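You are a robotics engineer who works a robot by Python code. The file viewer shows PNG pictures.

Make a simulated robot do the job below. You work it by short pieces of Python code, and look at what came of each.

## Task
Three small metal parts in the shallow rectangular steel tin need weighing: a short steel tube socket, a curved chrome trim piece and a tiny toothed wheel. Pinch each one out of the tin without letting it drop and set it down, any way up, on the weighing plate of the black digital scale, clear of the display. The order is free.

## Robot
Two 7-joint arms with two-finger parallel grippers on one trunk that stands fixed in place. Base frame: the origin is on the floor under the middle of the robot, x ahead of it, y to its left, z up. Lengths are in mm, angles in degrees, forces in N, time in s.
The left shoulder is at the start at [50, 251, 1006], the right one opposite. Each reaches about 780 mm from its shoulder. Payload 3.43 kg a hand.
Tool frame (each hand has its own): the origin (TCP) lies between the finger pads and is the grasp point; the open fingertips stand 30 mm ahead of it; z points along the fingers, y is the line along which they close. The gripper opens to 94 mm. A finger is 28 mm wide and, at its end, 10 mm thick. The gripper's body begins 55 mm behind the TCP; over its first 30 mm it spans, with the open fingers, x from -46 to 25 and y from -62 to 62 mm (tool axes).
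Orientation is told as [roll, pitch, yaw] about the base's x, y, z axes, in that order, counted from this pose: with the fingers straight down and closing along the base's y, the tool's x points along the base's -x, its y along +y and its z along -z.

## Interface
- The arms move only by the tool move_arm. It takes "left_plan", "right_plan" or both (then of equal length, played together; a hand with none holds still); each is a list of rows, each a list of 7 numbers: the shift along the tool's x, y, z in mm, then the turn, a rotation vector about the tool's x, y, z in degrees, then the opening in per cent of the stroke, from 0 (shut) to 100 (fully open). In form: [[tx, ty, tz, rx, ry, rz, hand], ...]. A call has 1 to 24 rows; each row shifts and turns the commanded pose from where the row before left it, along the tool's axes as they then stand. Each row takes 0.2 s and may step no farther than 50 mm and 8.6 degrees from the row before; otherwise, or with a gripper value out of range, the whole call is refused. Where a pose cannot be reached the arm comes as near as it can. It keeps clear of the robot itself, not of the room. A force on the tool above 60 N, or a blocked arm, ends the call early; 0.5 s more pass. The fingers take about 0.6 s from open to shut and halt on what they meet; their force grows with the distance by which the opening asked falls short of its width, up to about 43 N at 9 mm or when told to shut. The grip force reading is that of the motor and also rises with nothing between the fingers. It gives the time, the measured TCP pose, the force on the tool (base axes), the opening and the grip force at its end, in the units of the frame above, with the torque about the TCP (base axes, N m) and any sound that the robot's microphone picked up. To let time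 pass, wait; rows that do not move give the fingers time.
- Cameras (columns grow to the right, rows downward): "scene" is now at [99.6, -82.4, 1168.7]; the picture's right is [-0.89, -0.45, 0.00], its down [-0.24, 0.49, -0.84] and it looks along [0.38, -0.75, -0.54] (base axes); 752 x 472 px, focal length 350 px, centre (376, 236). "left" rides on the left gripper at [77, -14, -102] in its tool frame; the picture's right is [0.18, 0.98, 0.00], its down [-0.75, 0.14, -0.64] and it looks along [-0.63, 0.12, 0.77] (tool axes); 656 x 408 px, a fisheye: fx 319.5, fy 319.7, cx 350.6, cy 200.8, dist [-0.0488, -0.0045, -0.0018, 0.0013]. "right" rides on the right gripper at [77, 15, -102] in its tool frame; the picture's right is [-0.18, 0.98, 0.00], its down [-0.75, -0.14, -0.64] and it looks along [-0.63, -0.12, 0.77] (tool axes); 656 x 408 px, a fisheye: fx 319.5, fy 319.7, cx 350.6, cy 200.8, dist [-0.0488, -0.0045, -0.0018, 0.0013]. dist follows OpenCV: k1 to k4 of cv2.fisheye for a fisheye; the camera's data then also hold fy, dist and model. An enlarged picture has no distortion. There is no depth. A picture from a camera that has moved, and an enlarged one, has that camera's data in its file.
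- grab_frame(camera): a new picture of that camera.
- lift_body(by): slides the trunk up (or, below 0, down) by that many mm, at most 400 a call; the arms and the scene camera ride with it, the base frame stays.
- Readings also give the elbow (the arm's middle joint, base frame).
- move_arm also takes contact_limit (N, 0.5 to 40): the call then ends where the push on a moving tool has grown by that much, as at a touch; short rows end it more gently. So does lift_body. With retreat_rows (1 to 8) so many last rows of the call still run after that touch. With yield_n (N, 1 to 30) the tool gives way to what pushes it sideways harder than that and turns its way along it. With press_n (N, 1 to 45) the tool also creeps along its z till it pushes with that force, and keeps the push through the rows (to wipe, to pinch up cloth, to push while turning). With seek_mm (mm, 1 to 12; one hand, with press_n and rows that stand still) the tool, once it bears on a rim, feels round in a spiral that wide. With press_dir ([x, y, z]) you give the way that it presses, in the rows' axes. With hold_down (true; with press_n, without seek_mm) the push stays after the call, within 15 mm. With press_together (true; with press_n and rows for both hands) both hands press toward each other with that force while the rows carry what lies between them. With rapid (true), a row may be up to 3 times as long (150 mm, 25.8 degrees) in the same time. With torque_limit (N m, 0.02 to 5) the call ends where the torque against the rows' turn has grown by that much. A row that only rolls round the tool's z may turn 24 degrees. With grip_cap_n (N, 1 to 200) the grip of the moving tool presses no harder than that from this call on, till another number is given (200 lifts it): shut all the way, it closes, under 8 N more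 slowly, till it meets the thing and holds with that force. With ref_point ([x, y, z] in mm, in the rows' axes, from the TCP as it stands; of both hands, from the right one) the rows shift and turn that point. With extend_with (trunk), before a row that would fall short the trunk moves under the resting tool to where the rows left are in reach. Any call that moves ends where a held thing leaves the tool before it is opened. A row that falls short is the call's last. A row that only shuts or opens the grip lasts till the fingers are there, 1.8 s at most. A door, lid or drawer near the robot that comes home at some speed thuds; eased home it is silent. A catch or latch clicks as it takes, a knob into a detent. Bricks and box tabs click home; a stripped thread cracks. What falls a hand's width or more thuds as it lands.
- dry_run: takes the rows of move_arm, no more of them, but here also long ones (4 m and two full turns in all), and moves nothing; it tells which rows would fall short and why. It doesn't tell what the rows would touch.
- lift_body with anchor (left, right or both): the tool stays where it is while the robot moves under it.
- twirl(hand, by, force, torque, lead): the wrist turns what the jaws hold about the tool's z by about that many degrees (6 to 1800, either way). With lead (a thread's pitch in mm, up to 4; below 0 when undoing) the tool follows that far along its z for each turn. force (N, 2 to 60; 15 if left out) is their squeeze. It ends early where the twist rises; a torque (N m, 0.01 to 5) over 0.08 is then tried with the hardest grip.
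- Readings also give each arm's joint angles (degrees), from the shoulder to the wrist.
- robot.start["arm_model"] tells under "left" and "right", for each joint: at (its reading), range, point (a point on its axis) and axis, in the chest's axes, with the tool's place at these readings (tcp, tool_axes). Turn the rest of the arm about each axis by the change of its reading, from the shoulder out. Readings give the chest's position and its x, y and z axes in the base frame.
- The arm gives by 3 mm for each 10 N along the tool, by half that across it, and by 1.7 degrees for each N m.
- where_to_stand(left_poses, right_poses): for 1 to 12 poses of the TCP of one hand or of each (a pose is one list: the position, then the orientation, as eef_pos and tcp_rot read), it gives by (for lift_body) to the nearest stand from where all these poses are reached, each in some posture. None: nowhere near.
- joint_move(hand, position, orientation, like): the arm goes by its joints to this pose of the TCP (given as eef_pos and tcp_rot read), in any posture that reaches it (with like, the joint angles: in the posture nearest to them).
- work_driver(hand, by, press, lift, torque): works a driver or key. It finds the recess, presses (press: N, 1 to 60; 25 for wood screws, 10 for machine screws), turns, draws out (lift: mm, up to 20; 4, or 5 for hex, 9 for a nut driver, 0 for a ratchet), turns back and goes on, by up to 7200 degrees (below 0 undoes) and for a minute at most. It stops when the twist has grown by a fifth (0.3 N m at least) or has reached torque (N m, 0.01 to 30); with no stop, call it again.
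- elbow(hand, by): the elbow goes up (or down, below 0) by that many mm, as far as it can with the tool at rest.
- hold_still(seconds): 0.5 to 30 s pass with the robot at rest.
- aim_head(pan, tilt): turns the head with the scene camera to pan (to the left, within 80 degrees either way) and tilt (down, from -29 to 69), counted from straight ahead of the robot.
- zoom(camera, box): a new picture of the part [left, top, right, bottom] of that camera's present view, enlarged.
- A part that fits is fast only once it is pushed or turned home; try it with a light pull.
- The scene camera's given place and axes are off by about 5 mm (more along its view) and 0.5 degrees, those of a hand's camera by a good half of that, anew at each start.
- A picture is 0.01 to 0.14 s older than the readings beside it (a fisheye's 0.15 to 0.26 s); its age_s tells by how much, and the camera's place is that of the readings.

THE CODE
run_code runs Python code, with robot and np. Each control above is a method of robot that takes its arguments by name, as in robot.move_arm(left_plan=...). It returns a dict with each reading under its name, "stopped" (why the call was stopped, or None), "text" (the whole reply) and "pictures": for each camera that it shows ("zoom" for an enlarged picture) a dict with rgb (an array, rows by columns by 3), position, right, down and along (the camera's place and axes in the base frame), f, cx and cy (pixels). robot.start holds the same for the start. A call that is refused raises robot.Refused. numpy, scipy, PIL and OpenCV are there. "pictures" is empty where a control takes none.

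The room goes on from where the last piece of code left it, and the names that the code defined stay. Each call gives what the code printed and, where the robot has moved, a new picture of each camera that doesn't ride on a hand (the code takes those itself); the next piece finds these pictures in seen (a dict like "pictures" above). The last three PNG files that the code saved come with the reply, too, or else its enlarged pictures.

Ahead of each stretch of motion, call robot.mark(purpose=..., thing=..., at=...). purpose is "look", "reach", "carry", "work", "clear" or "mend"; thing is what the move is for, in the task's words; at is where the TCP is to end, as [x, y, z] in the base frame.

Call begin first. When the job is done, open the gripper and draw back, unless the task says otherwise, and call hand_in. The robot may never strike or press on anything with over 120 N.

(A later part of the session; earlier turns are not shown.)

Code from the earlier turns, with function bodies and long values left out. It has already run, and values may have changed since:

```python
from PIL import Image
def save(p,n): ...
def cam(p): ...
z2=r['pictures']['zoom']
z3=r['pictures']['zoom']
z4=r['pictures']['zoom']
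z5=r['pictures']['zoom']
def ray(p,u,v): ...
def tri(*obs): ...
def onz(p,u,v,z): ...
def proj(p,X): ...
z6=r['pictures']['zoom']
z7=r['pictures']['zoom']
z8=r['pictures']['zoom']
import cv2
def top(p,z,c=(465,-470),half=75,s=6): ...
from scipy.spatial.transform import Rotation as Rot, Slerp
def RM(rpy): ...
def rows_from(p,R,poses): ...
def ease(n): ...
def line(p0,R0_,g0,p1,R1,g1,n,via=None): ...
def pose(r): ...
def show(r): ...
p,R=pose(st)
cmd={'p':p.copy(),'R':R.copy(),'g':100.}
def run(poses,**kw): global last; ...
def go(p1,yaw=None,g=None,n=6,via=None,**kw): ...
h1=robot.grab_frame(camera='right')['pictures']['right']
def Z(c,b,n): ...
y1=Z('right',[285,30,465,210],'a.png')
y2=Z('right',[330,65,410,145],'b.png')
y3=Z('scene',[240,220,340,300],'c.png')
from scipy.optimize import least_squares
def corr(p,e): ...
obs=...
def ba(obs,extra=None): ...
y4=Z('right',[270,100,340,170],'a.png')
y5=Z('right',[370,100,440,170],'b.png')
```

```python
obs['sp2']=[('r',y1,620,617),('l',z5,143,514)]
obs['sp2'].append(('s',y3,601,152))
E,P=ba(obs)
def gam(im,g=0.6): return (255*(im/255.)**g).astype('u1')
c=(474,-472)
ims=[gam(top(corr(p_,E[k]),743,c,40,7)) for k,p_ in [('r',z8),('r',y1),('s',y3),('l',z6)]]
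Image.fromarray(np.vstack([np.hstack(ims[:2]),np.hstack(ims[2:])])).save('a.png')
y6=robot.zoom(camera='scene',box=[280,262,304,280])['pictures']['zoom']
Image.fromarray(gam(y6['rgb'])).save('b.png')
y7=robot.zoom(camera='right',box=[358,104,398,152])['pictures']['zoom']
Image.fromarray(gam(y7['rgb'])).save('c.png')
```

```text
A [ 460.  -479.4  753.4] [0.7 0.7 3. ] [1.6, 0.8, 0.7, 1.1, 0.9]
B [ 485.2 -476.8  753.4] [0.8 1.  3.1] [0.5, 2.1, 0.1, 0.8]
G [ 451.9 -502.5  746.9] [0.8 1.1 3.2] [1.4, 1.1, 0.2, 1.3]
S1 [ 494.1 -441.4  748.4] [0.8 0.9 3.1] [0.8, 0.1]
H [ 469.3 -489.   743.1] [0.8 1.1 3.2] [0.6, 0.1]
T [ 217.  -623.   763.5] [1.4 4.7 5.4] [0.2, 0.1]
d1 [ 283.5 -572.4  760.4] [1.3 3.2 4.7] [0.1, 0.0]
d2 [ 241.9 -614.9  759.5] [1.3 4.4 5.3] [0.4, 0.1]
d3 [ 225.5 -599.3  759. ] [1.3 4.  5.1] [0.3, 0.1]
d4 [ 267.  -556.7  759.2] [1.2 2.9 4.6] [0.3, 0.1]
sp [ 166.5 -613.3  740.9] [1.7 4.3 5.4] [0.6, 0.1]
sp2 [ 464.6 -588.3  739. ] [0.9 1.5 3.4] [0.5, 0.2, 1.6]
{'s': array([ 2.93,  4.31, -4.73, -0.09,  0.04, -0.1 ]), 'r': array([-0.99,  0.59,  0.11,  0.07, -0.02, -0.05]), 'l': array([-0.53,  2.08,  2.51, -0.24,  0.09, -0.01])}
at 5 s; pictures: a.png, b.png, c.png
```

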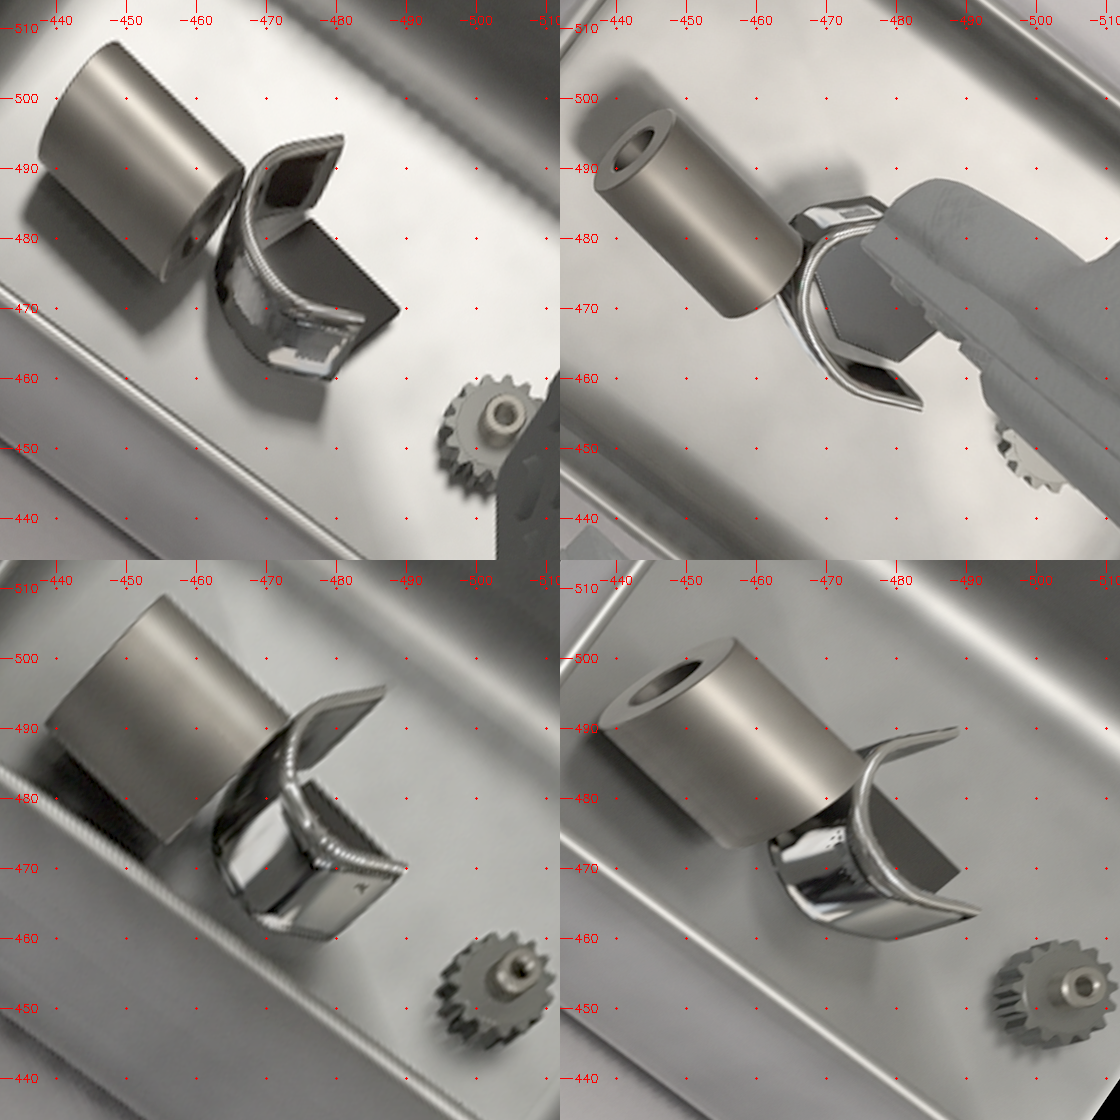

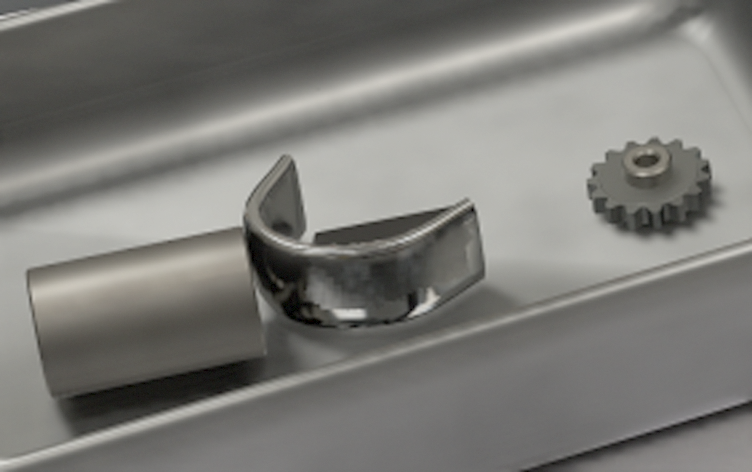

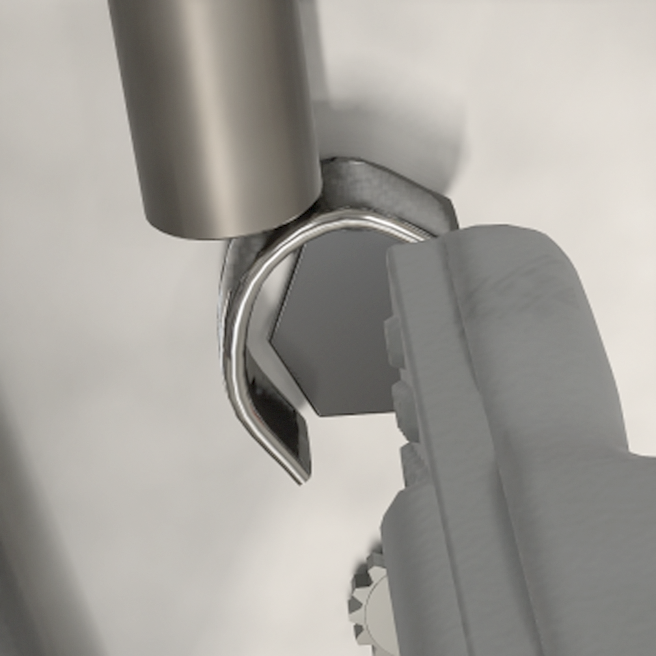

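```python
pm,Rm=pose(last)
for p_,uv in [(y4,(385,305)),(y5,(165,204))]:
    for e in (np.zeros(6),E['r']):
        X=onz(corr(p_,e),*uv,pm[2]-30); print((Rm.T@(X-pm)).round(1))
# scene view of fingertip
for s in (-1,1):
    for sx in (-1,1): print(s,sx,proj(corr(y3,E['s']),pm+Rm@np.array([14*sx,s*17,30])).round(),proj(corr(y3,E['s']),pm+Rm@np.array([14*sx,s*27,30])).round())
def foot(im,c,half,s,xy,yaw,w,th=10,col=(0,255,0)):
    Rr=RM([0,0,yaw])
    for sg in (-1,1):
        pts=[np.array([*xy,0])+Rr@np.array([a,sg*b,0]) for a,b in [(-14,w/2),(14,w/2),(14,w/2+th),(-14,w/2+th)]]
        q=np.array([[(c[1]+half-k[1])*s,(c[0]+half-k[0])*s] for k in pts]).round().astype('i4')
        cv2.polylines(im,[q],True,col,1)
    cv2.drawMarker(im,(int((c[1]+half-xy[1])*s),int((c[0]+half-xy[0])*s)),col,0,10,1)
    return im
c=(474,-474)
ims=[foot(top(corr(p_,E[k]),z,c,70,4),c,70,4,(489,-446.5),-135,26) for k,p_,z in [('r',y1,749.5),('r',y1,762),('s',y3,762),('r',z3,762)]]
Image.fromarray(np.vstack([np.hstack(ims[:2]),np.hstack(ims[2:])])).save('a.png')
c=(315,-640)
ims=[top(corr(p_,E[k]),z,c,150,2) for k,p_,z in [('r',z4,760),('s',z2,760)]]
Image.fromarray(np.hstack(ims)).save('b.png')
```

```text
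[ 14.6 -16.9  30. ]
[ 14.3 -18.   30. ]
[14.7 18.3 29.9]
[14.4 17.2 29.9]
-1 -1 [323. 179.] [327. 198.]
-1 1 [223. 198.] [226. 217.]
1 -1 [309. 118.] [306. 101.]
1 1 [214. 135.] [212. 118.]
at 5 s; pictures: a.png, b.png
```

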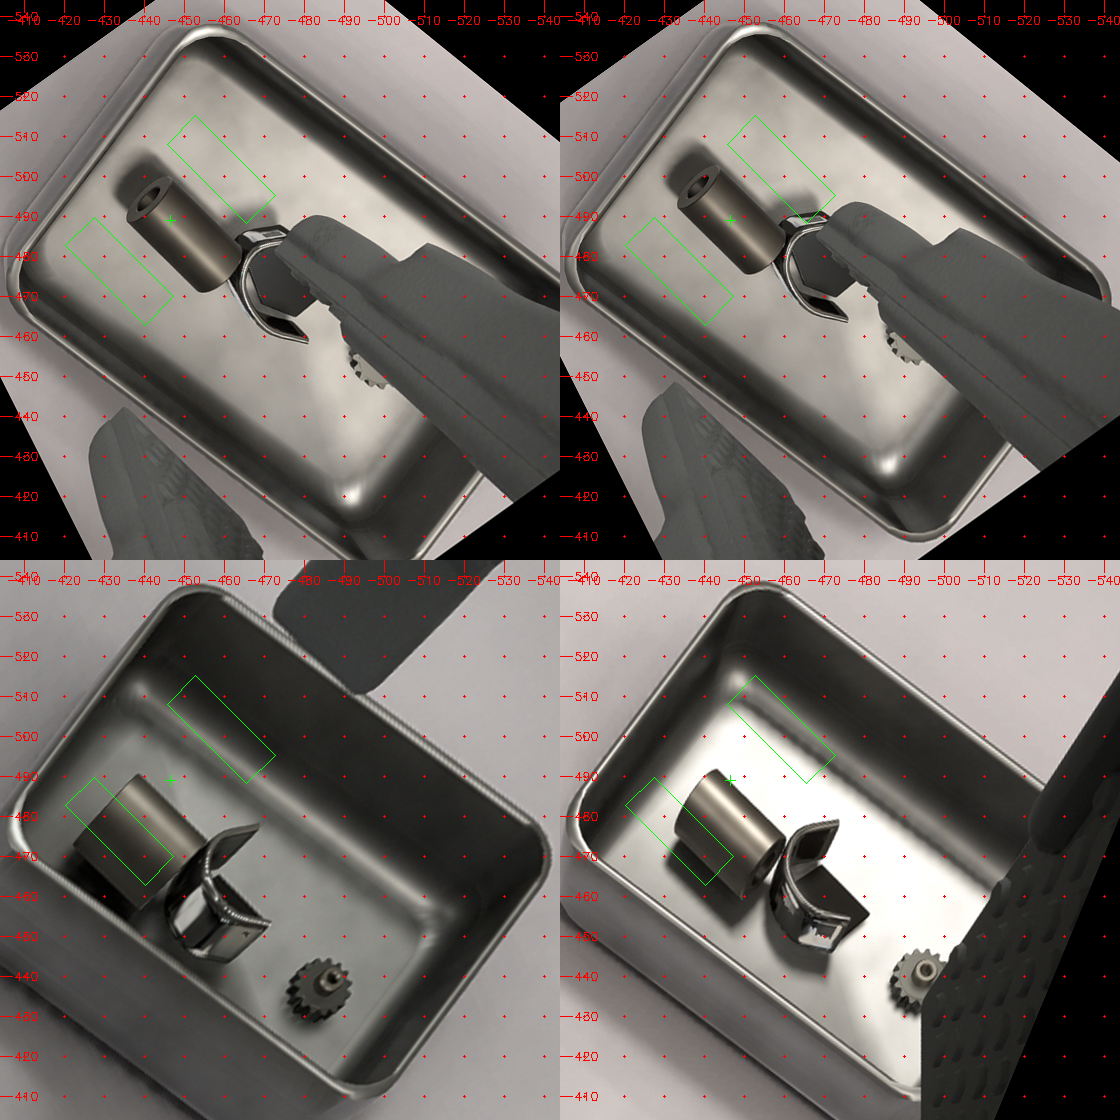

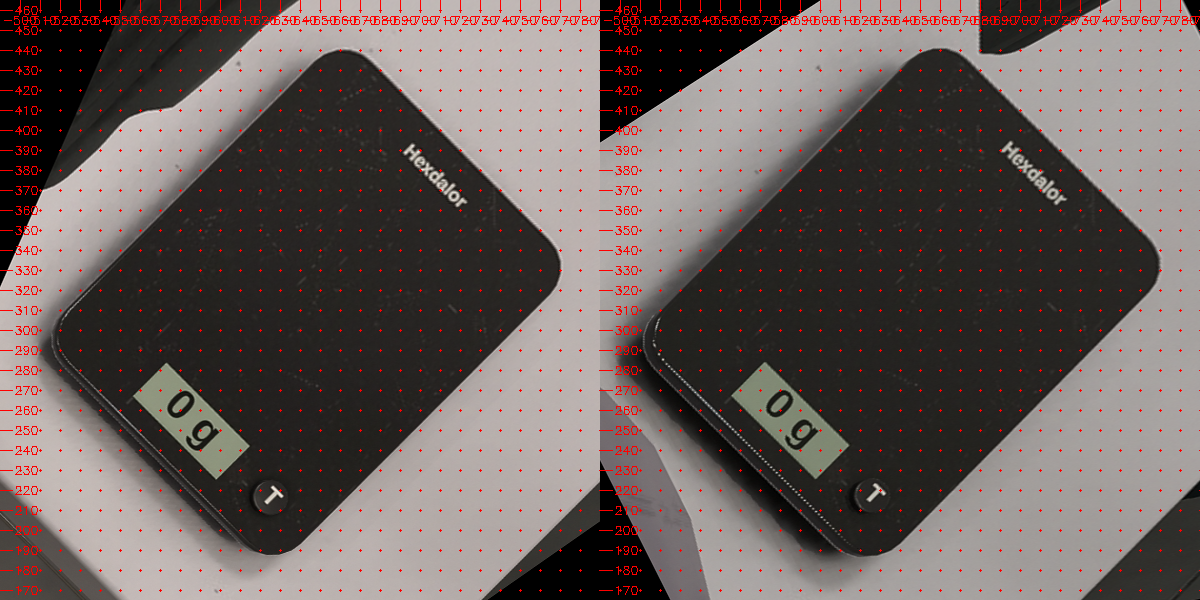

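```python
cmd['p']=pose(last)[0]
robot.mark(purpose='reach',thing='short steel tube socket',at=[489,-446.5,775])
go([489,-446.5,794],-135,28,6,via=[[489,-446.5,825]])
x1=Z('right',[270,50,450,230],'a.png')
x2=Z('scene',[240,220,340,300],'b.png')
x3=Z('right',[315,95,395,175],'c.png')
```

```text
{'stopped': None, 'time_s': 6.4, 'right_eef_pos': [488.8, -445.3, 794.0], 'right_tcp_rot': [-0.2, -0.2, -134.8], 'right_contact_force': [0.1, -0.2, -0.6], 'right_torque': [0.04, 0.0, 0.02], 'right_width': 26.9, 'right_grasp_force': 0.0, 'right_joint angles': [-53.0, 136.5, 18.0, 77.6, -48.7, 58.7, -40.5], 'right_elbow': [237.9, -450.3, 1125.1], 'chest position': [-1.1, 0.1, 1007.2]}
["right joints allow a turn about the tool's z of: [220.0, -140.0]"]
{'position': [553.5, -400.5, 895.5], 'right': [0.5669, -0.8238, -0.0013], 'down': [-0.6298, -0.4344, 0.6439], 'along': [-0.531, -0.3643, -0.765], 'f': 1023.2, 'cx': 291.0, 'cy': 555.7, 'age_s': 0.207}
{'position': [99.6, -82.3, 1169.4], 'right': [-0.8944, -0.4473, 0.0], 'down': [-0.2432, 0.4864, -0.8392], 'along': [0.3754, -0.7506, -0.5438], 'f': 2064.1, 'cx': 883.4, 'cy': 94.4, 'age_s': 0.106}
{'position': [553.5, -400.5, 895.5], 'right': [0.5669, -0.8238, -0.0013], 'down': [-0.6298, -0.4344, 0.6439], 'along': [-0.531, -0.3643, -0.765], 'f': 2447.2, 'cx': 292.3, 'cy': 853.2, 'age_s': 0.207}
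at 6 s; pictures: scene, a.png, b.png, c.png
```

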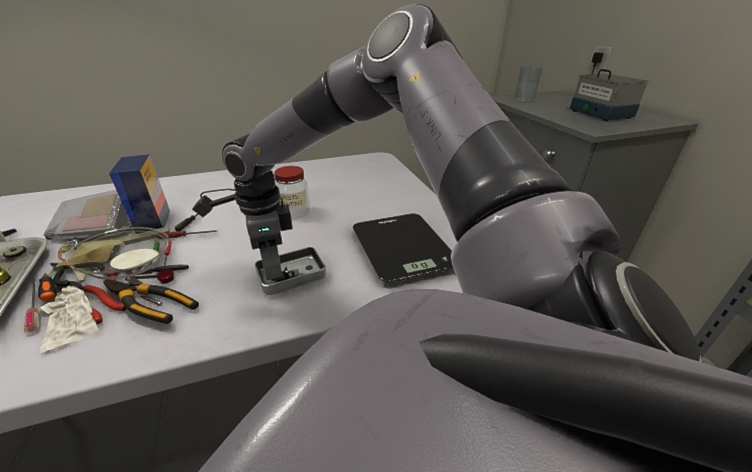

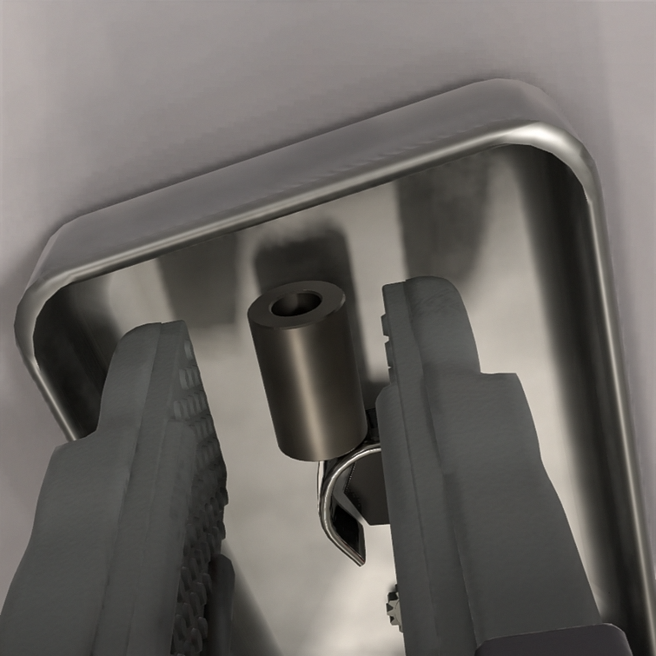

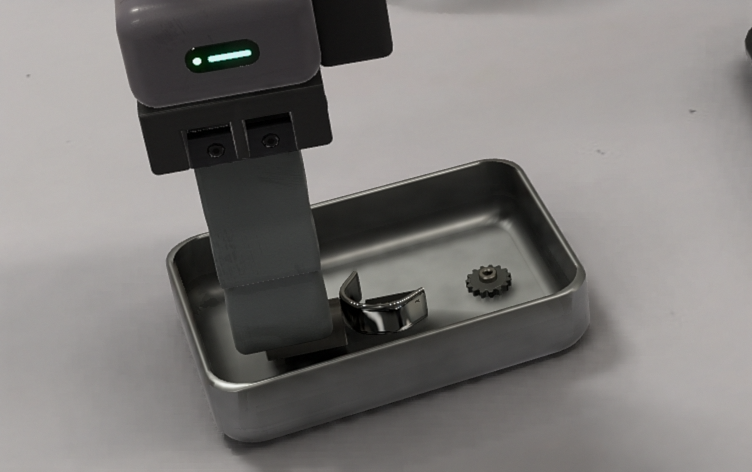

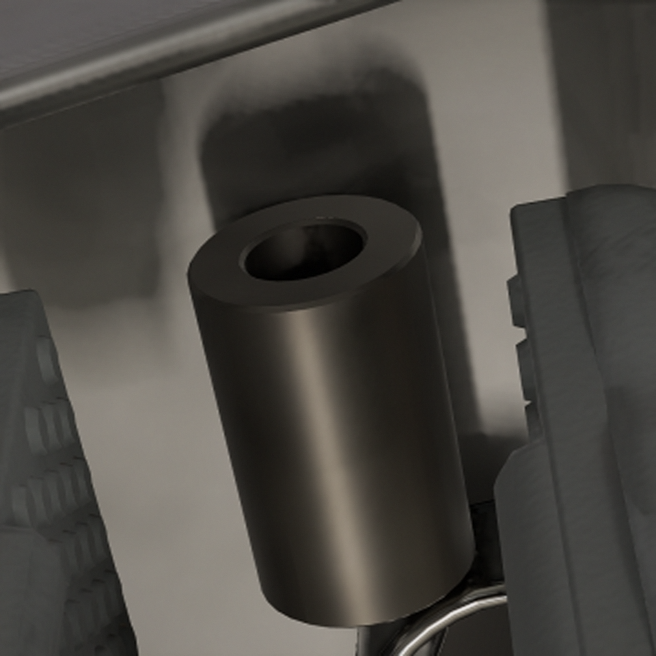

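```python
cmd['p']=np.array([489.1,-445.3,794.])
pm2,Rm2=pose(last)
obs['S1'].append(('r',x3,304,251)); obs['A'].append(('r',x1,362,564))
obs['H2']=[('r',y2,371,604),('r',x1,368,524)]
def extra(E,P):
    res=[]
    # pad corners: symmetric about tool y=0, at x~14, z=30
    for (pa,ua),(pb,ub),(pp,RR) in [((y4,(385,305)),(y5,(165,204)),(pm,Rm)),((x3,(37,290)),(x3,(512,206)),(pm2,Rm2))]:
        a=RR.T@(onz(corr(pa,E['r']),*ua,pp[2]-30)-pp);b=RR.T@(onz(corr(pb,E['r']),*ub,pp[2]-30)-pp)
        res+=[(a[1]+b[1])/2/0.4,(a[0]-14)/0.8,(b[0]-14)/0.8]
    return res
E,P=ba(obs,extra)
q=corr(x3,E['r'])
zc=P['S1'][2]
for uv in [(188,277),(423,230),(263,592),(473,555)]: print(onz(q,*uv,zc).round(1),(Rm2.T@(onz(q,*uv,zc)-pm2)).round(1))
for s in (-1,):
    for sx in (-1,1): print(s,sx,proj(corr(x2,E['s']),pm2+Rm2@np.array([14*sx,s*13.5,30])).round(),proj(corr(x2,E['s']),pm2+Rm2@np.array([14*sx,s*23.5,30])).round())
```

```text
A [ 460.1 -479.4  754.1] [0.6 0.5 1.6] [1.6, 0.8, 0.7, 1.8, 0.9, 0.6]
B [ 485.2 -476.7  754.2] [0.7 1.  1.8] [0.5, 2.1, 0.1, 0.8]
G [ 452.  -502.5  747.7] [0.7 1.  1.7] [1.4, 1.0, 0.3, 1.3]
S1 [ 494.1 -441.3  749.4] [0.6 0.6 1.8] [3.2, 0.3, 8.4]
H [ 469.4 -488.9  743.8] [0.7 1.1 1.8] [0.6, 0.2]
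T [ 217.1 -622.8  764.2] [1.1 4.4 4.5] [0.2, 0.0]
d1 [ 283.6 -572.2  761.1] [1.2 3.  3.7] [0.1, 0.0]
d2 [ 242.1 -614.8  760.2] [1.2 4.1 4.4] [0.4, 0.1]
d3 [ 225.7 -599.1  759.7] [1.1 3.8 4.2] [0.3, 0.1]
d4 [ 267.1 -556.5  760. ] [1.1 2.8 3.6] [0.3, 0.1]
sp [ 166.7 -613.1  741.6] [1.4 4.1 4.4] [0.6, 0.1]
sp2 [ 464.7 -588.2  739.7] [0.8 1.3 1.8] [0.7, 0.2, 1.5]
H2 [ 462.7 -479.7  744.8] [2.2 2.  4.5] [3.3, 1.8]
{'s': array([ 2.87,  3.85, -4.8 , -0.08,  0.03, -0.08]), 'r': array([-0.63,  0.51, -0.18, -0.01, -0.07, -0.09]), 'l': array([-1.11,  2.02,  2.34, -0.28,  0.08, -0.02])}
[ 487.7 -436.3  749.4] [ 5.8 -7.  44.6]
[ 499.1 -446.9  749.4] [ 6.2  8.6 44.6]
[ 470.  -454.1  749.4] [-19.4  -6.9  44.7]
[ 481.1 -464.6  749.4] [-19.    8.3  44.6]
-1 -1 [328. 316.] [332. 336.]
-1 1 [235. 335.] [237. 355.]
at 6 s; pictures: none, as the robot has not moved
```

```python
robot.mark(purpose='reach',thing='short steel tube socket',at=[488.8,-446.6,774])
go([488.8,-446.6,774],n=4,contact_limit=4)
if not last['stopped']:
    run([(cmd['p'],cmd['R'],0)],grip_cap_n=16)
x4=Z('right',[270,50,450,230],'a.png')
x5=Z('scene',[240,220,340,300],'b.png')
```

```text
{'stopped': None, 'time_s': 7.6, 'right_eef_pos': [488.6, -447.5, 772.6], 'right_tcp_rot': [-0.2, -0.2, -134.8], 'right_contact_force': [0.7, -0.5, 0.5], 'right_torque': [0.0, 0.0, 0.0], 'right_width': 26.9, 'right_grasp_force': 0.1, 'right_joint angles': [-55.8, 136.4, 18.1, 77.1, -48.9, 56.3, -40.7], 'right_elbow': [242.8, -451.7, 1114.9], 'chest position': [-1.1, -0.0, 1007.2]}
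["right joints allow a turn about the tool's z of: [220.0, -140.0]"]
{'stopped': None, 'time_s': 9.5, 'right_eef_pos': [488.6, -447.6, 772.6], 'right_tcp_rot': [-0.2, -0.2, -134.8], 'right_contact_force': [0.1, 0.4, 0.0], 'right_torque': [0.02, 0.03, 0.01], 'right_width': 14.0, 'right_grasp_force': 12.6, 'right_joint angles': [-55.8, 136.4, 18.1, 77.1, -48.9, 56.3, -40.7], 'right_elbow': [242.8, -451.7, 1114.9], 'chest position': [-1.1, 0.1, 1007.2]}
["right joints allow a turn about the tool's z of: [220.0, -140.0]"]
{'position': [553.6, -403.0, 874.6], 'right': [0.5685, -0.8227, -0.0019], 'down': [-0.6289, -0.436, 0.6438], 'along': [-0.5305, -0.3648, -0.7652], 'f': 1023.2, 'cx': 291.0, 'cy': 555.7, 'age_s': 0.211}
{'position': [99.6, -82.4, 1169.4], 'right': [-0.8944, -0.4473, 0.0], 'down': [-0.2433, 0.4864, -0.8392], 'along': [0.3754, -0.7505, -0.5439], 'f': 2064.1, 'cx': 883.4, 'cy': 94.4, 'age_s': 0.077}
at 9 s; pictures: scene, a.png, b.png
```

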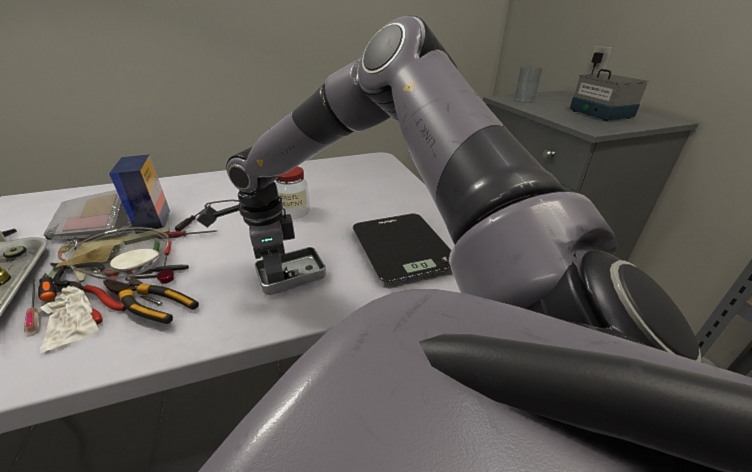

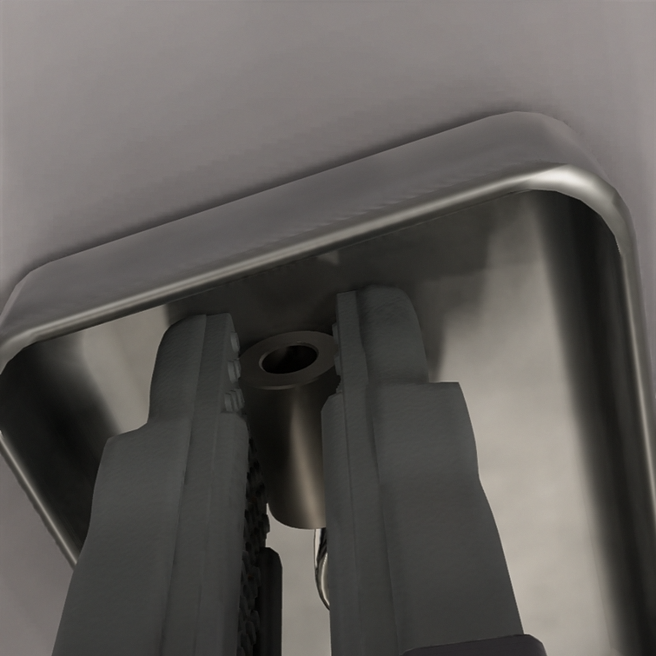

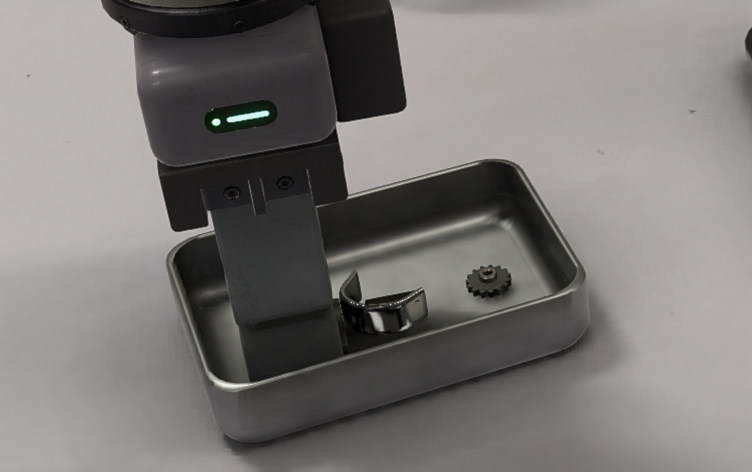

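```python
def arc(p1,yaw,g,n,up=30,top=25,down=0,g_from=0.0):
    # straight up, flowing arc, straight down; evenly eased along the path
    p0=cmd['p'].copy();p1=np.array(p1,float)
    a=p0+[0,0,up]; b=p1+[0,0,down]; h=max(a[2],b[2])+top*4/3
    s=np.linspace(0,1,200)[:,None]
    c1=np.array([a[0],a[1],h]);c2=np.array([b[0],b[1],h])
    B=(1-s)**3*a+3*(1-s)**2*s*c1+3*(1-s)*s**2*c2+s**3*b
    pts=np.vstack([p0,B,p1]);fr=np.r_[0,(3*s**2-2*s**3).ravel(),1]
    seg=np.linalg.norm(np.diff(pts,axis=0),axis=1)+1e-9;L=np.r_[0,np.cumsum(seg)]
    t=np.arange(1,n+1)/n;e=0.75*t*t*(3-2*t)+0.25*t
    sl=Slerp([0,1],Rot.from_matrix([cmd['R'],RM([0,0,yaw])]));out=[]
    for k in e*L[-1]:
        f=float(np.clip(np.interp(k,L,fr),0,1))
        out.append((np.array([np.interp(k,L,pts[:,i]) for i in range(3)]),sl(f).as_matrix(),cmd['g']+(g-cmd['g'])*f))
    return out
ps=arc([313,-680,804],-135,0,16,up=30,top=25)
d=robot.dry_run(right_plan=rows_from(cmd['p'],cmd['R'],ps)+[[0,0,18,0,0,0,0]]);print(d['text'])
if 'every row' in d['text']:
    robot.mark(purpose='carry',thing='short steel tube socket',at=[313,-680,791])
    run(ps)
    h2=robot.grab_frame(camera='right')['pictures']['right'];save(h2,'a.png')
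    x6=Z('right',[270,50,450,230],'b.png')
    x7=Z('scene',[340,190,480,290],'c.png')
```

```text
every row is in reach
{'stopped': None, 'time_s': 13.1, 'right_eef_pos': [313.9, -681.6, 804.9], 'right_tcp_rot': [-0.3, 0.1, -134.8], 'right_contact_force': [0.8, 0.6, 0.6], 'right_torque': [-0.02, -0.02, 0.03], 'right_width': 14.0, 'right_grasp_force': 12.5, 'right_joint angles': [-7.3, 106.2, -20.4, 68.9, -63.5, 71.3, -72.7], 'right_elbow': [76.3, -539.7, 1081.4], 'chest position': [-1.1, -0.0, 1007.2]}
["right joints allow a turn about the tool's z of: [290.0, -100.0]"]
{'position': [378.5, -635.7, 905.8], 'right': [0.5679, -0.8231, -0.0025], 'down': [-0.6312, -0.4374, 0.6405], 'along': [-0.5282, -0.3622, -0.7679], 'f': 1023.2, 'cx': 291.0, 'cy': 555.7, 'age_s': 0.22}
{'position': [99.6, -82.5, 1169.4], 'right': [-0.8944, -0.4473, 0.0], 'down': [-0.2433, 0.4865, -0.8391], 'along': [0.3753, -0.7505, -0.544], 'f': 1651.2, 'cx': 215.5, 'cy': 217.1, 'age_s': 0.085}
at 13 s; pictures: scene, a.png, b.png, c.png
```

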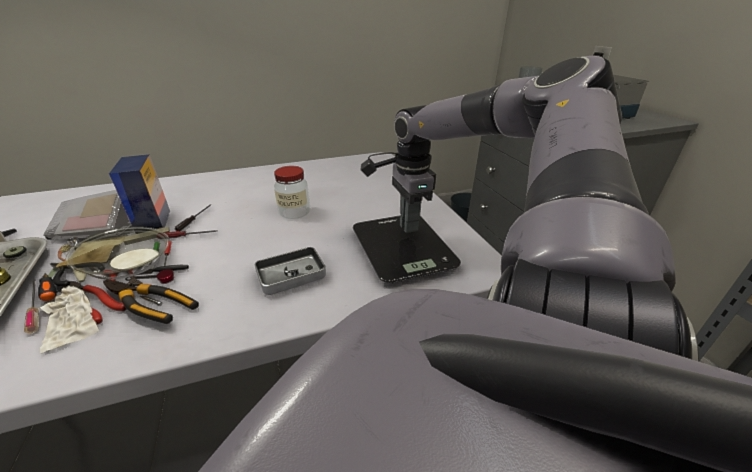

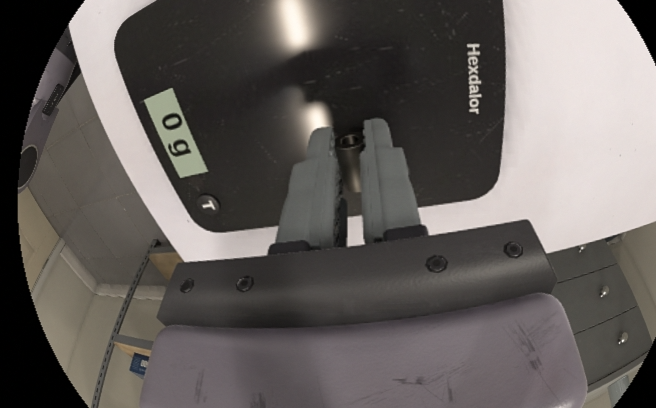

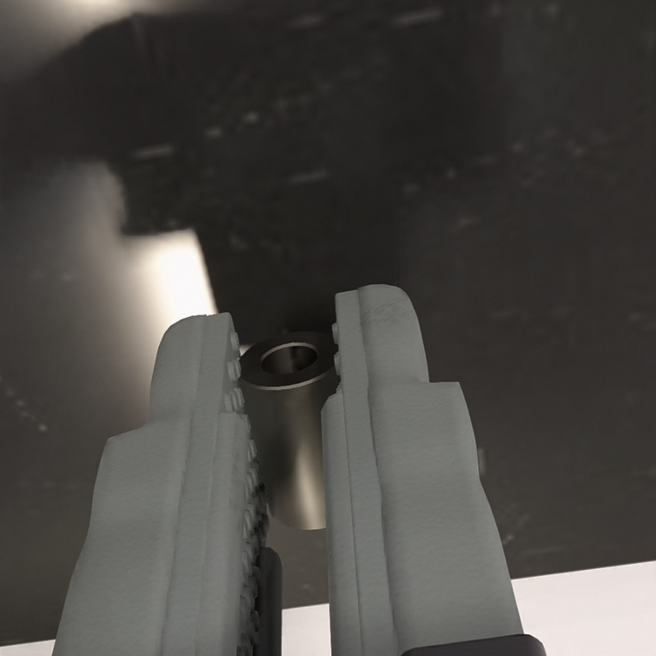

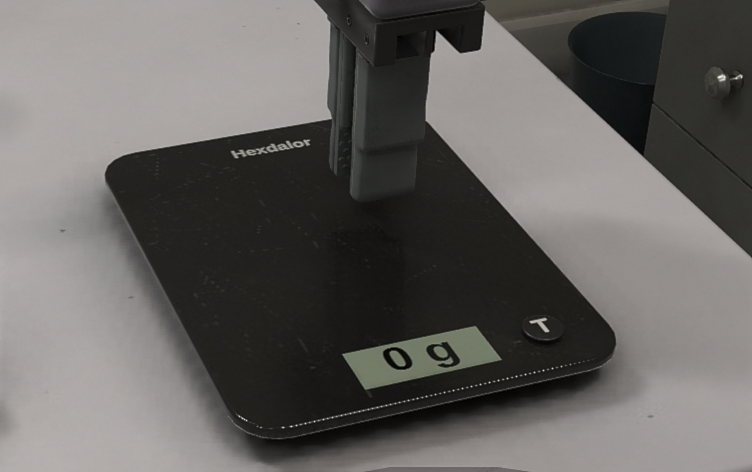

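```python
x8=Z('right',[135,80,225,190],'a.png')
x9=Z('scene',[262,245,332,292],'b.png')
for n in ['d1','d2','d3','d4']: print(n,proj(corr(x8,E['r']),P[n]).round())
```

```text
{'position': [378.5, -635.7, 905.8], 'right': [0.5679, -0.8231, -0.0025], 'down': [-0.6312, -0.4374, 0.6405], 'along': [-0.5282, -0.3622, -0.7679], 'f': 1367.1, 'cx': 1228.1, 'cy': 696.2, 'age_s': 0.22}
{'position': [99.6, -82.5, 1169.4], 'right': [-0.8944, -0.4473, 0.0], 'down': [-0.2433, 0.4865, -0.8391], 'along': [0.3753, -0.7505, -0.544], 'f': 3513.3, 'cx': 1169.4, 'cy': -90.4, 'age_s': 0.085}
d1 [193.  92.]
d2 [504. 565.]
d3 [349. 591.]
d4 [  8. 135.]
at 13 s; pictures: a.png, b.png
```

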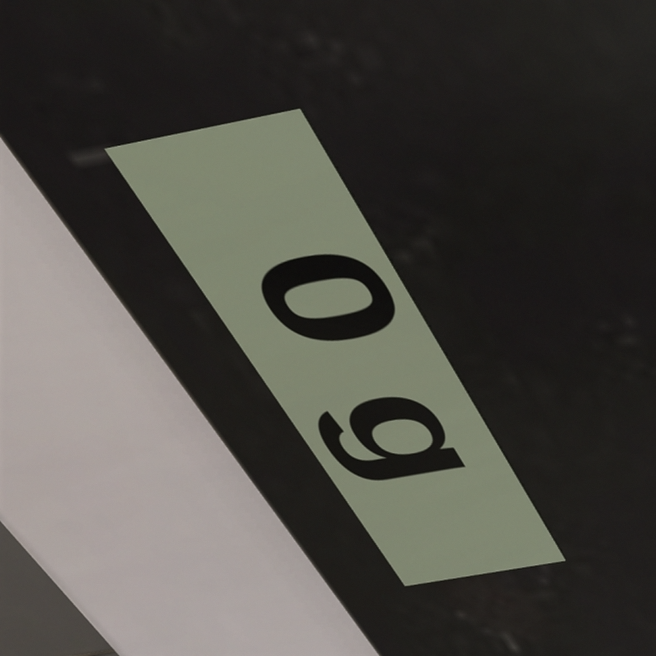

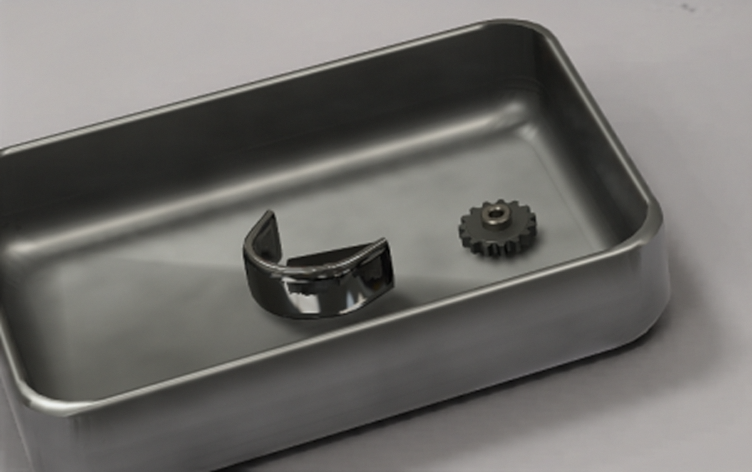

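```python
for n,uv in zip(['d1','d2','d3','d4'],[(300,109),(565,560),(405,585),(105,149)]): obs[n].append(('r',x8,*uv))
E,P=ba(obs,extra)
pm3,Rm3=pose(last)
q=corr(x6,E['r'])
for z in (21,22,23,24,25):
    a=Rm3.T@(onz(q,289,358,pm3[2]-z)-pm3); print(a.round(1))
c=(315,-650)
ims=[top(corr(p_,E[k]),P['d1'][2],c,150,2) for k,p_ in [('r',z4),('s',z2)]]
for im in ims: foot(im,c,150,2,pm3[:2],-135,14)
Image.fromarray(np.hstack(ims)).save('b.png')
```

```text
A [ 460.3 -479.5  754.4] [0.6 0.5 1.7] [1.0, 0.4, 0.5, 2.0, 1.0, 1.5]
B [ 485.5 -476.8  754.6] [0.8 0.9 1.8] [0.2, 2.2, 0.2, 0.7]
G [ 452.3 -502.9  747.7] [0.8 0.8 1.8] [1.9, 0.6, 0.2, 0.9]
S1 [ 494.3 -441.1  749.9] [0.6 0.7 1.9] [5.5, 0.1, 7.6]
H [ 469.7 -489.2  744. ] [0.8 1.  1.9] [0.9, 0.2]
T [ 216.3 -628.8  759.1] [0.7 2.2 2.8] [0.2, 0.0]
d1 [ 284.3 -578.   755.4] [0.6 0.5 1.8] [1.0, 1.0, 3.2]
d2 [ 241.8 -620.1  755.5] [0.7 0.5 1.9] [0.1, 0.3, 3.0]
d3 [ 225.  -603.5  755.6] [0.6 0.5 1.9] [0.3, 0.5, 4.1]
d4 [ 267.3 -561.2  755. ] [0.5 0.5 1.8] [0.8, 0.6, 2.2]
sp [ 164.8 -618.7  736.3] [0.8 1.9 2.6] [0.3, 0.1]
sp2 [ 465.  -589.4  739.3] [0.8 1.1 1.9] [0.7, 0.2, 1.7]
H2 [ 463.6 -479.1  746.7] [2.1 2.  4.4] [3.1, 1.8]
{'s': array([ 3.42,  4.05, -9.7 , -0.07,  0.09,  0.22]), 'r': array([-0.67,  0.96, -2.24, -0.  , -0.04, -0.14]), 'l': array([-0.43,  2.96,  2.04, -0.29,  0.03,  0.02])}
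[11.6 -0.2 21. ]
[11.1 -0.3 22. ]
[10.5 -0.4 23. ]
[10.  -0.5 24. ]
[ 9.4 -0.6 25. ]
at 13 s; pictures: b.png
```

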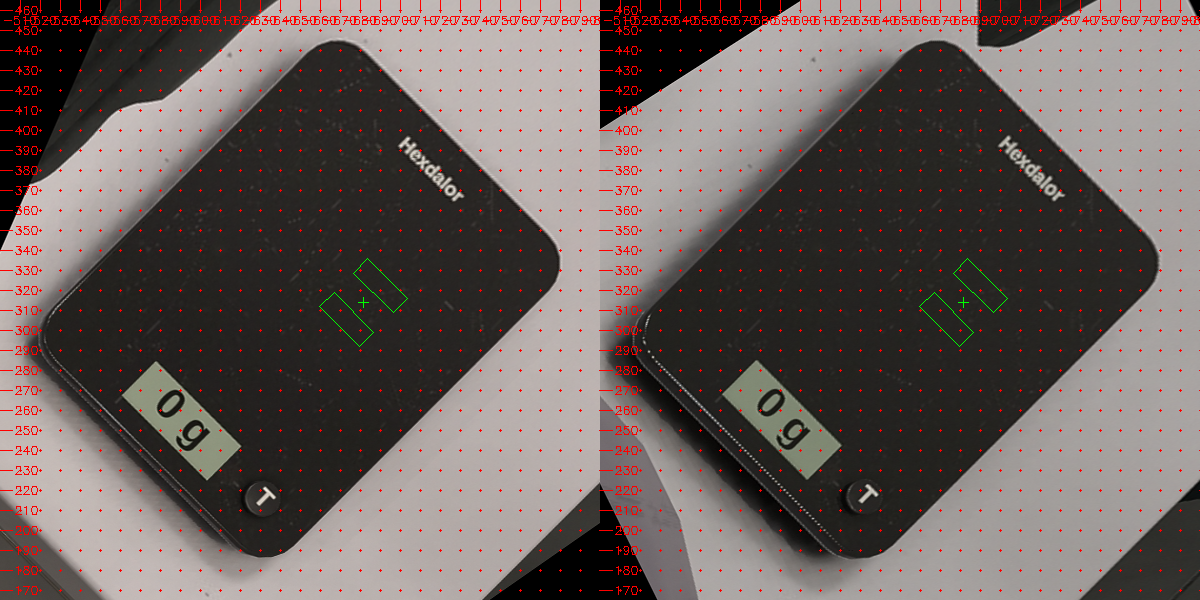

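```python
def down(steps,**kw):
    ps=[];p=cmd['p'].copy()
    for s in steps:
        p=p-[0,0,s];ps.append((p,cmd['R'],cmd['g']))
    return run(ps,**kw)
robot.mark(purpose='carry',thing='short steel tube socket',at=[313,-680,786])
down([4,4,3,2]+[1.2]*12,contact_limit=2)
x10=Z('right',[270,50,450,230],'b.png')
x11=Z('scene',[370,205,460,280],'c.png')
```

```text
{'stopped': "stopped in row 9 (right hand): the force on the tool changed by as much as was asked; the commanded pose now lies on the row's line, as far along as the tool got", 'time_s': 15.5, 'right_eef_pos': [313.2, -681.5, 787.7], 'right_tcp_rot': [-0.3, 0.1, -134.8], 'right_contact_force': [-0.6, 0.0, 0.0], 'right_torque': [0.01, -0.03, -0.03], 'right_width': 14.0, 'right_grasp_force': 13.1, 'right_joint angles': [-8.8, 104.5, -19.9, 68.9, -64.7, 69.7, -72.4], 'right_elbow': [79.0, -542.1, 1070.4], 'chest position': [-1.1, 0.1, 1007.2]}
["right joints allow a turn about the tool's z of: [300.0, -100.0]", "stopped in row 9 (right hand): the force on the tool changed by as much as was asked; the commanded pose now lies on the row's line, as far along as the tool got"]
{'position': [378.0, -637.0, 888.9], 'right': [0.568, -0.8229, -0.0035], 'down': [-0.6307, -0.438, 0.6405], 'along': [-0.5287, -0.3617, -0.7679], 'f': 1023.2, 'cx': 291.0, 'cy': 555.7, 'age_s': 0.195}
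{'position': [99.6, -82.4, 1169.4], 'right': [-0.8944, -0.4473, 0.0], 'down': [-0.2433, 0.4864, -0.8392], 'along': [0.3754, -0.7505, -0.5439], 'f': 2201.7, 'cx': 130.6, 'cy': 195.1, 'age_s': 0.094}
at 15 s; pictures: scene, b.png, c.png
```

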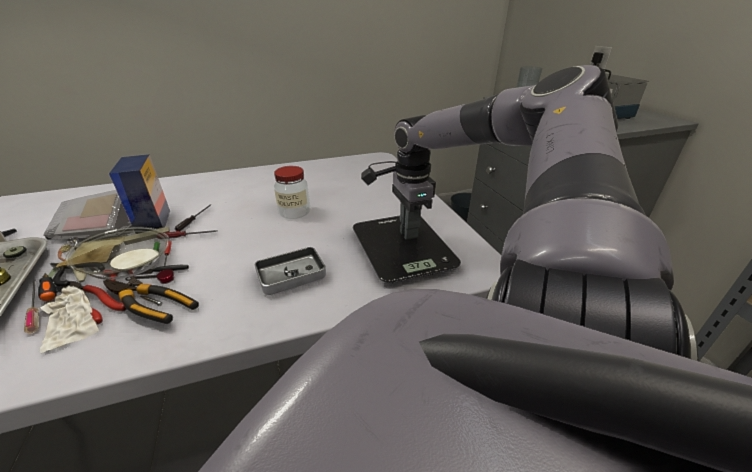

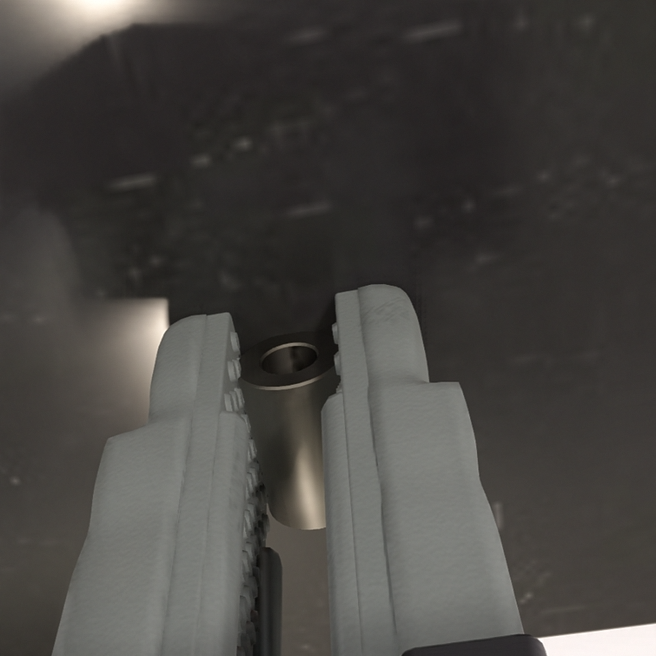

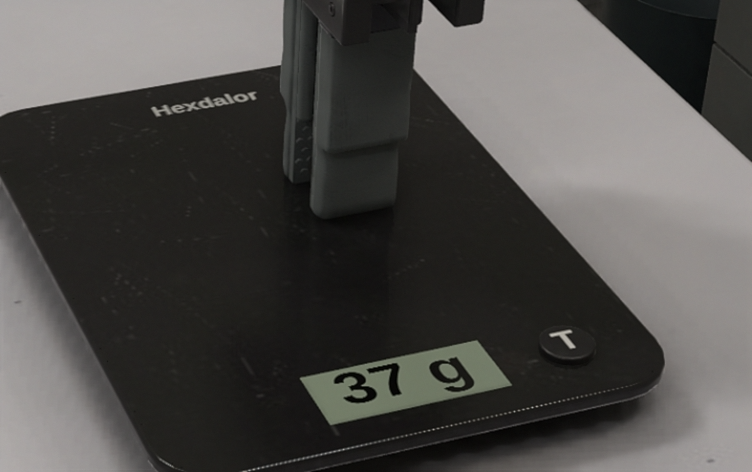

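```python
cmd['p']=np.array([313,-680,787.7]);cmd['R']=RM([0,0,-135])
robot.mark(purpose='clear',thing='short steel tube socket',at=[313,-680,788])
run([(cmd['p'],cmd['R'],g) for g in (15,19,23,27)])
x12=Z('right',[270,50,450,230],'b.png')
x13=Z('scene',[370,205,460,280],'c.png')
```

```text
{'stopped': None, 'time_s': 17.1, 'right_eef_pos': [312.3, -681.0, 788.9], 'right_tcp_rot': [-0.3, 0.1, -134.8], 'right_contact_force': [0.0, 0.1, -0.6], 'right_torque': [0.03, 0.0, -0.04], 'right_width': 25.6, 'right_grasp_force': 0.2, 'right_joint angles': [-8.4, 104.6, -20.3, 69.2, -64.6, 69.6, -72.3], 'right_elbow': [79.0, -542.1, 1070.4], 'chest position': [-1.1, 0.1, 1007.2]}
["right joints allow a turn about the tool's z of: [300.0, -100.0]"]
{'position': [377.1, -634.3, 889.3], 'right': [0.5676, -0.8233, -0.0039], 'down': [-0.6304, -0.4378, 0.641], 'along': [-0.5294, -0.3614, -0.7675], 'f': 1023.2, 'cx': 291.0, 'cy': 555.7, 'age_s': 0.216}
{'position': [99.6, -82.4, 1169.4], 'right': [-0.8944, -0.4473, 0.0], 'down': [-0.2433, 0.4864, -0.8392], 'along': [0.3754, -0.7505, -0.5439], 'f': 2201.7, 'cx': 130.6, 'cy': 195.1, 'age_s': 0.082}
at 17 s; pictures: scene, b.png, c.png
```

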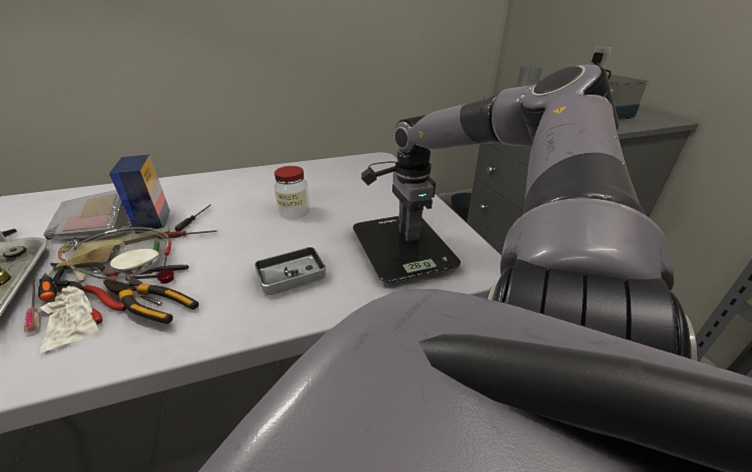

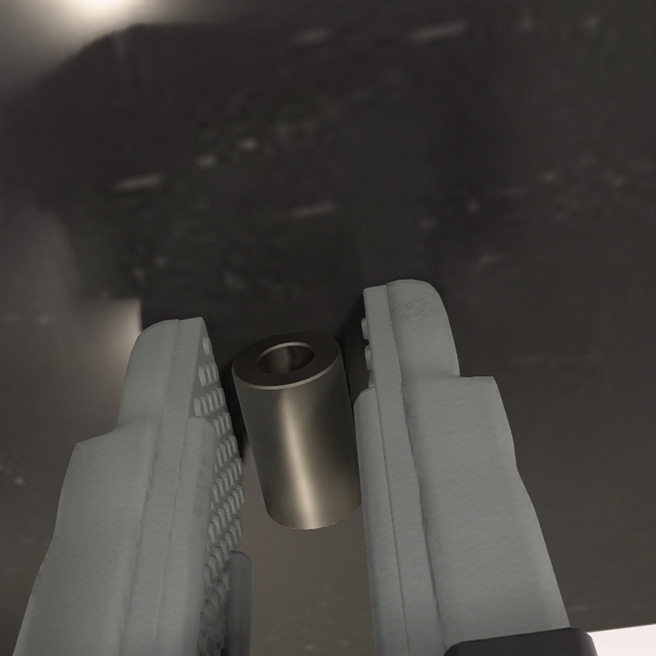

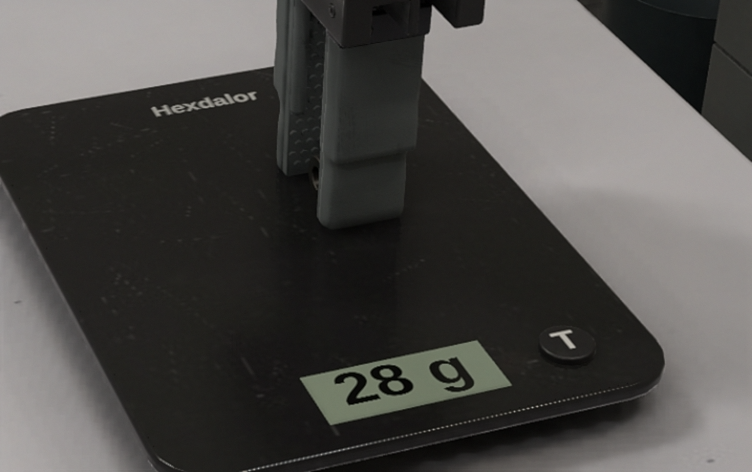

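```python
cmd['p']=np.array([313,-681,788.2])   # commanded pose in the readings' mean frame
ps=arc([472.1,-471.1,796],-174,26,16,up=28,top=25,down=14)
d=robot.dry_run(right_plan=rows_from(cmd['p'],cmd['R'],ps)+[[0,0,22,0,0,0,26]]);print(d['text'])
if 'every row' in d['text']:
    robot.mark(purpose='reach',thing='curved chrome trim piece',at=[472,-471,776])
    run(ps)
    w1=Z('right',[270,50,450,230],'a.png')
    w2=Z('right',[310,105,400,195],'b.png')
    w3=Z('scene',[240,220,340,300],'c.png')
```

```text
every row is in reach
{'stopped': None, 'time_s': 20.7, 'right_eef_pos': [472.1, -470.8, 795.0], 'right_tcp_rot': [0.1, -0.2, -173.9], 'right_contact_force': [0.0, -0.3, 0.5], 'right_torque': [0.02, 0.0, 0.0], 'right_width': 25.6, 'right_grasp_force': 0.0, 'right_joint angles': [-49.1, 135.3, 11.5, 79.1, -46.2, 56.9, -5.6], 'right_elbow': [222.7, -459.0, 1131.9], 'chest position': [-1.1, 0.1, 1007.2]}
["right joints allow a turn about the tool's z of: [190.0, -170.0]"]
{'position': [550.3, -475.8, 896.7], 'right': [-0.0801, -0.9968, 0.0047], 'down': [-0.7598, 0.0641, 0.6469], 'along': [-0.6452, 0.0481, -0.7625], 'f': 1023.2, 'cx': 291.0, 'cy': 555.7, 'age_s': 0.208}
{'position': [550.3, -475.8, 896.7], 'right': [-0.0801, -0.9968, 0.0047], 'down': [-0.7598, 0.0641, 0.6469], 'along': [-0.6452, 0.0481, -0.7625], 'f': 2221.3, 'cx': 295.6, 'cy': 696.5, 'age_s': 0.208}
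{'position': [99.6, -82.4, 1169.4], 'right': [-0.8944, -0.4473, 0.0], 'down': [-0.2433, 0.4865, -0.8391], 'along': [0.3754, -0.7505, -0.5439], 'f': 2064.1, 'cx': 883.4, 'cy': 94.4, 'age_s': 0.107}
at 21 s; pictures: scene, a.png, b.png, c.png
```

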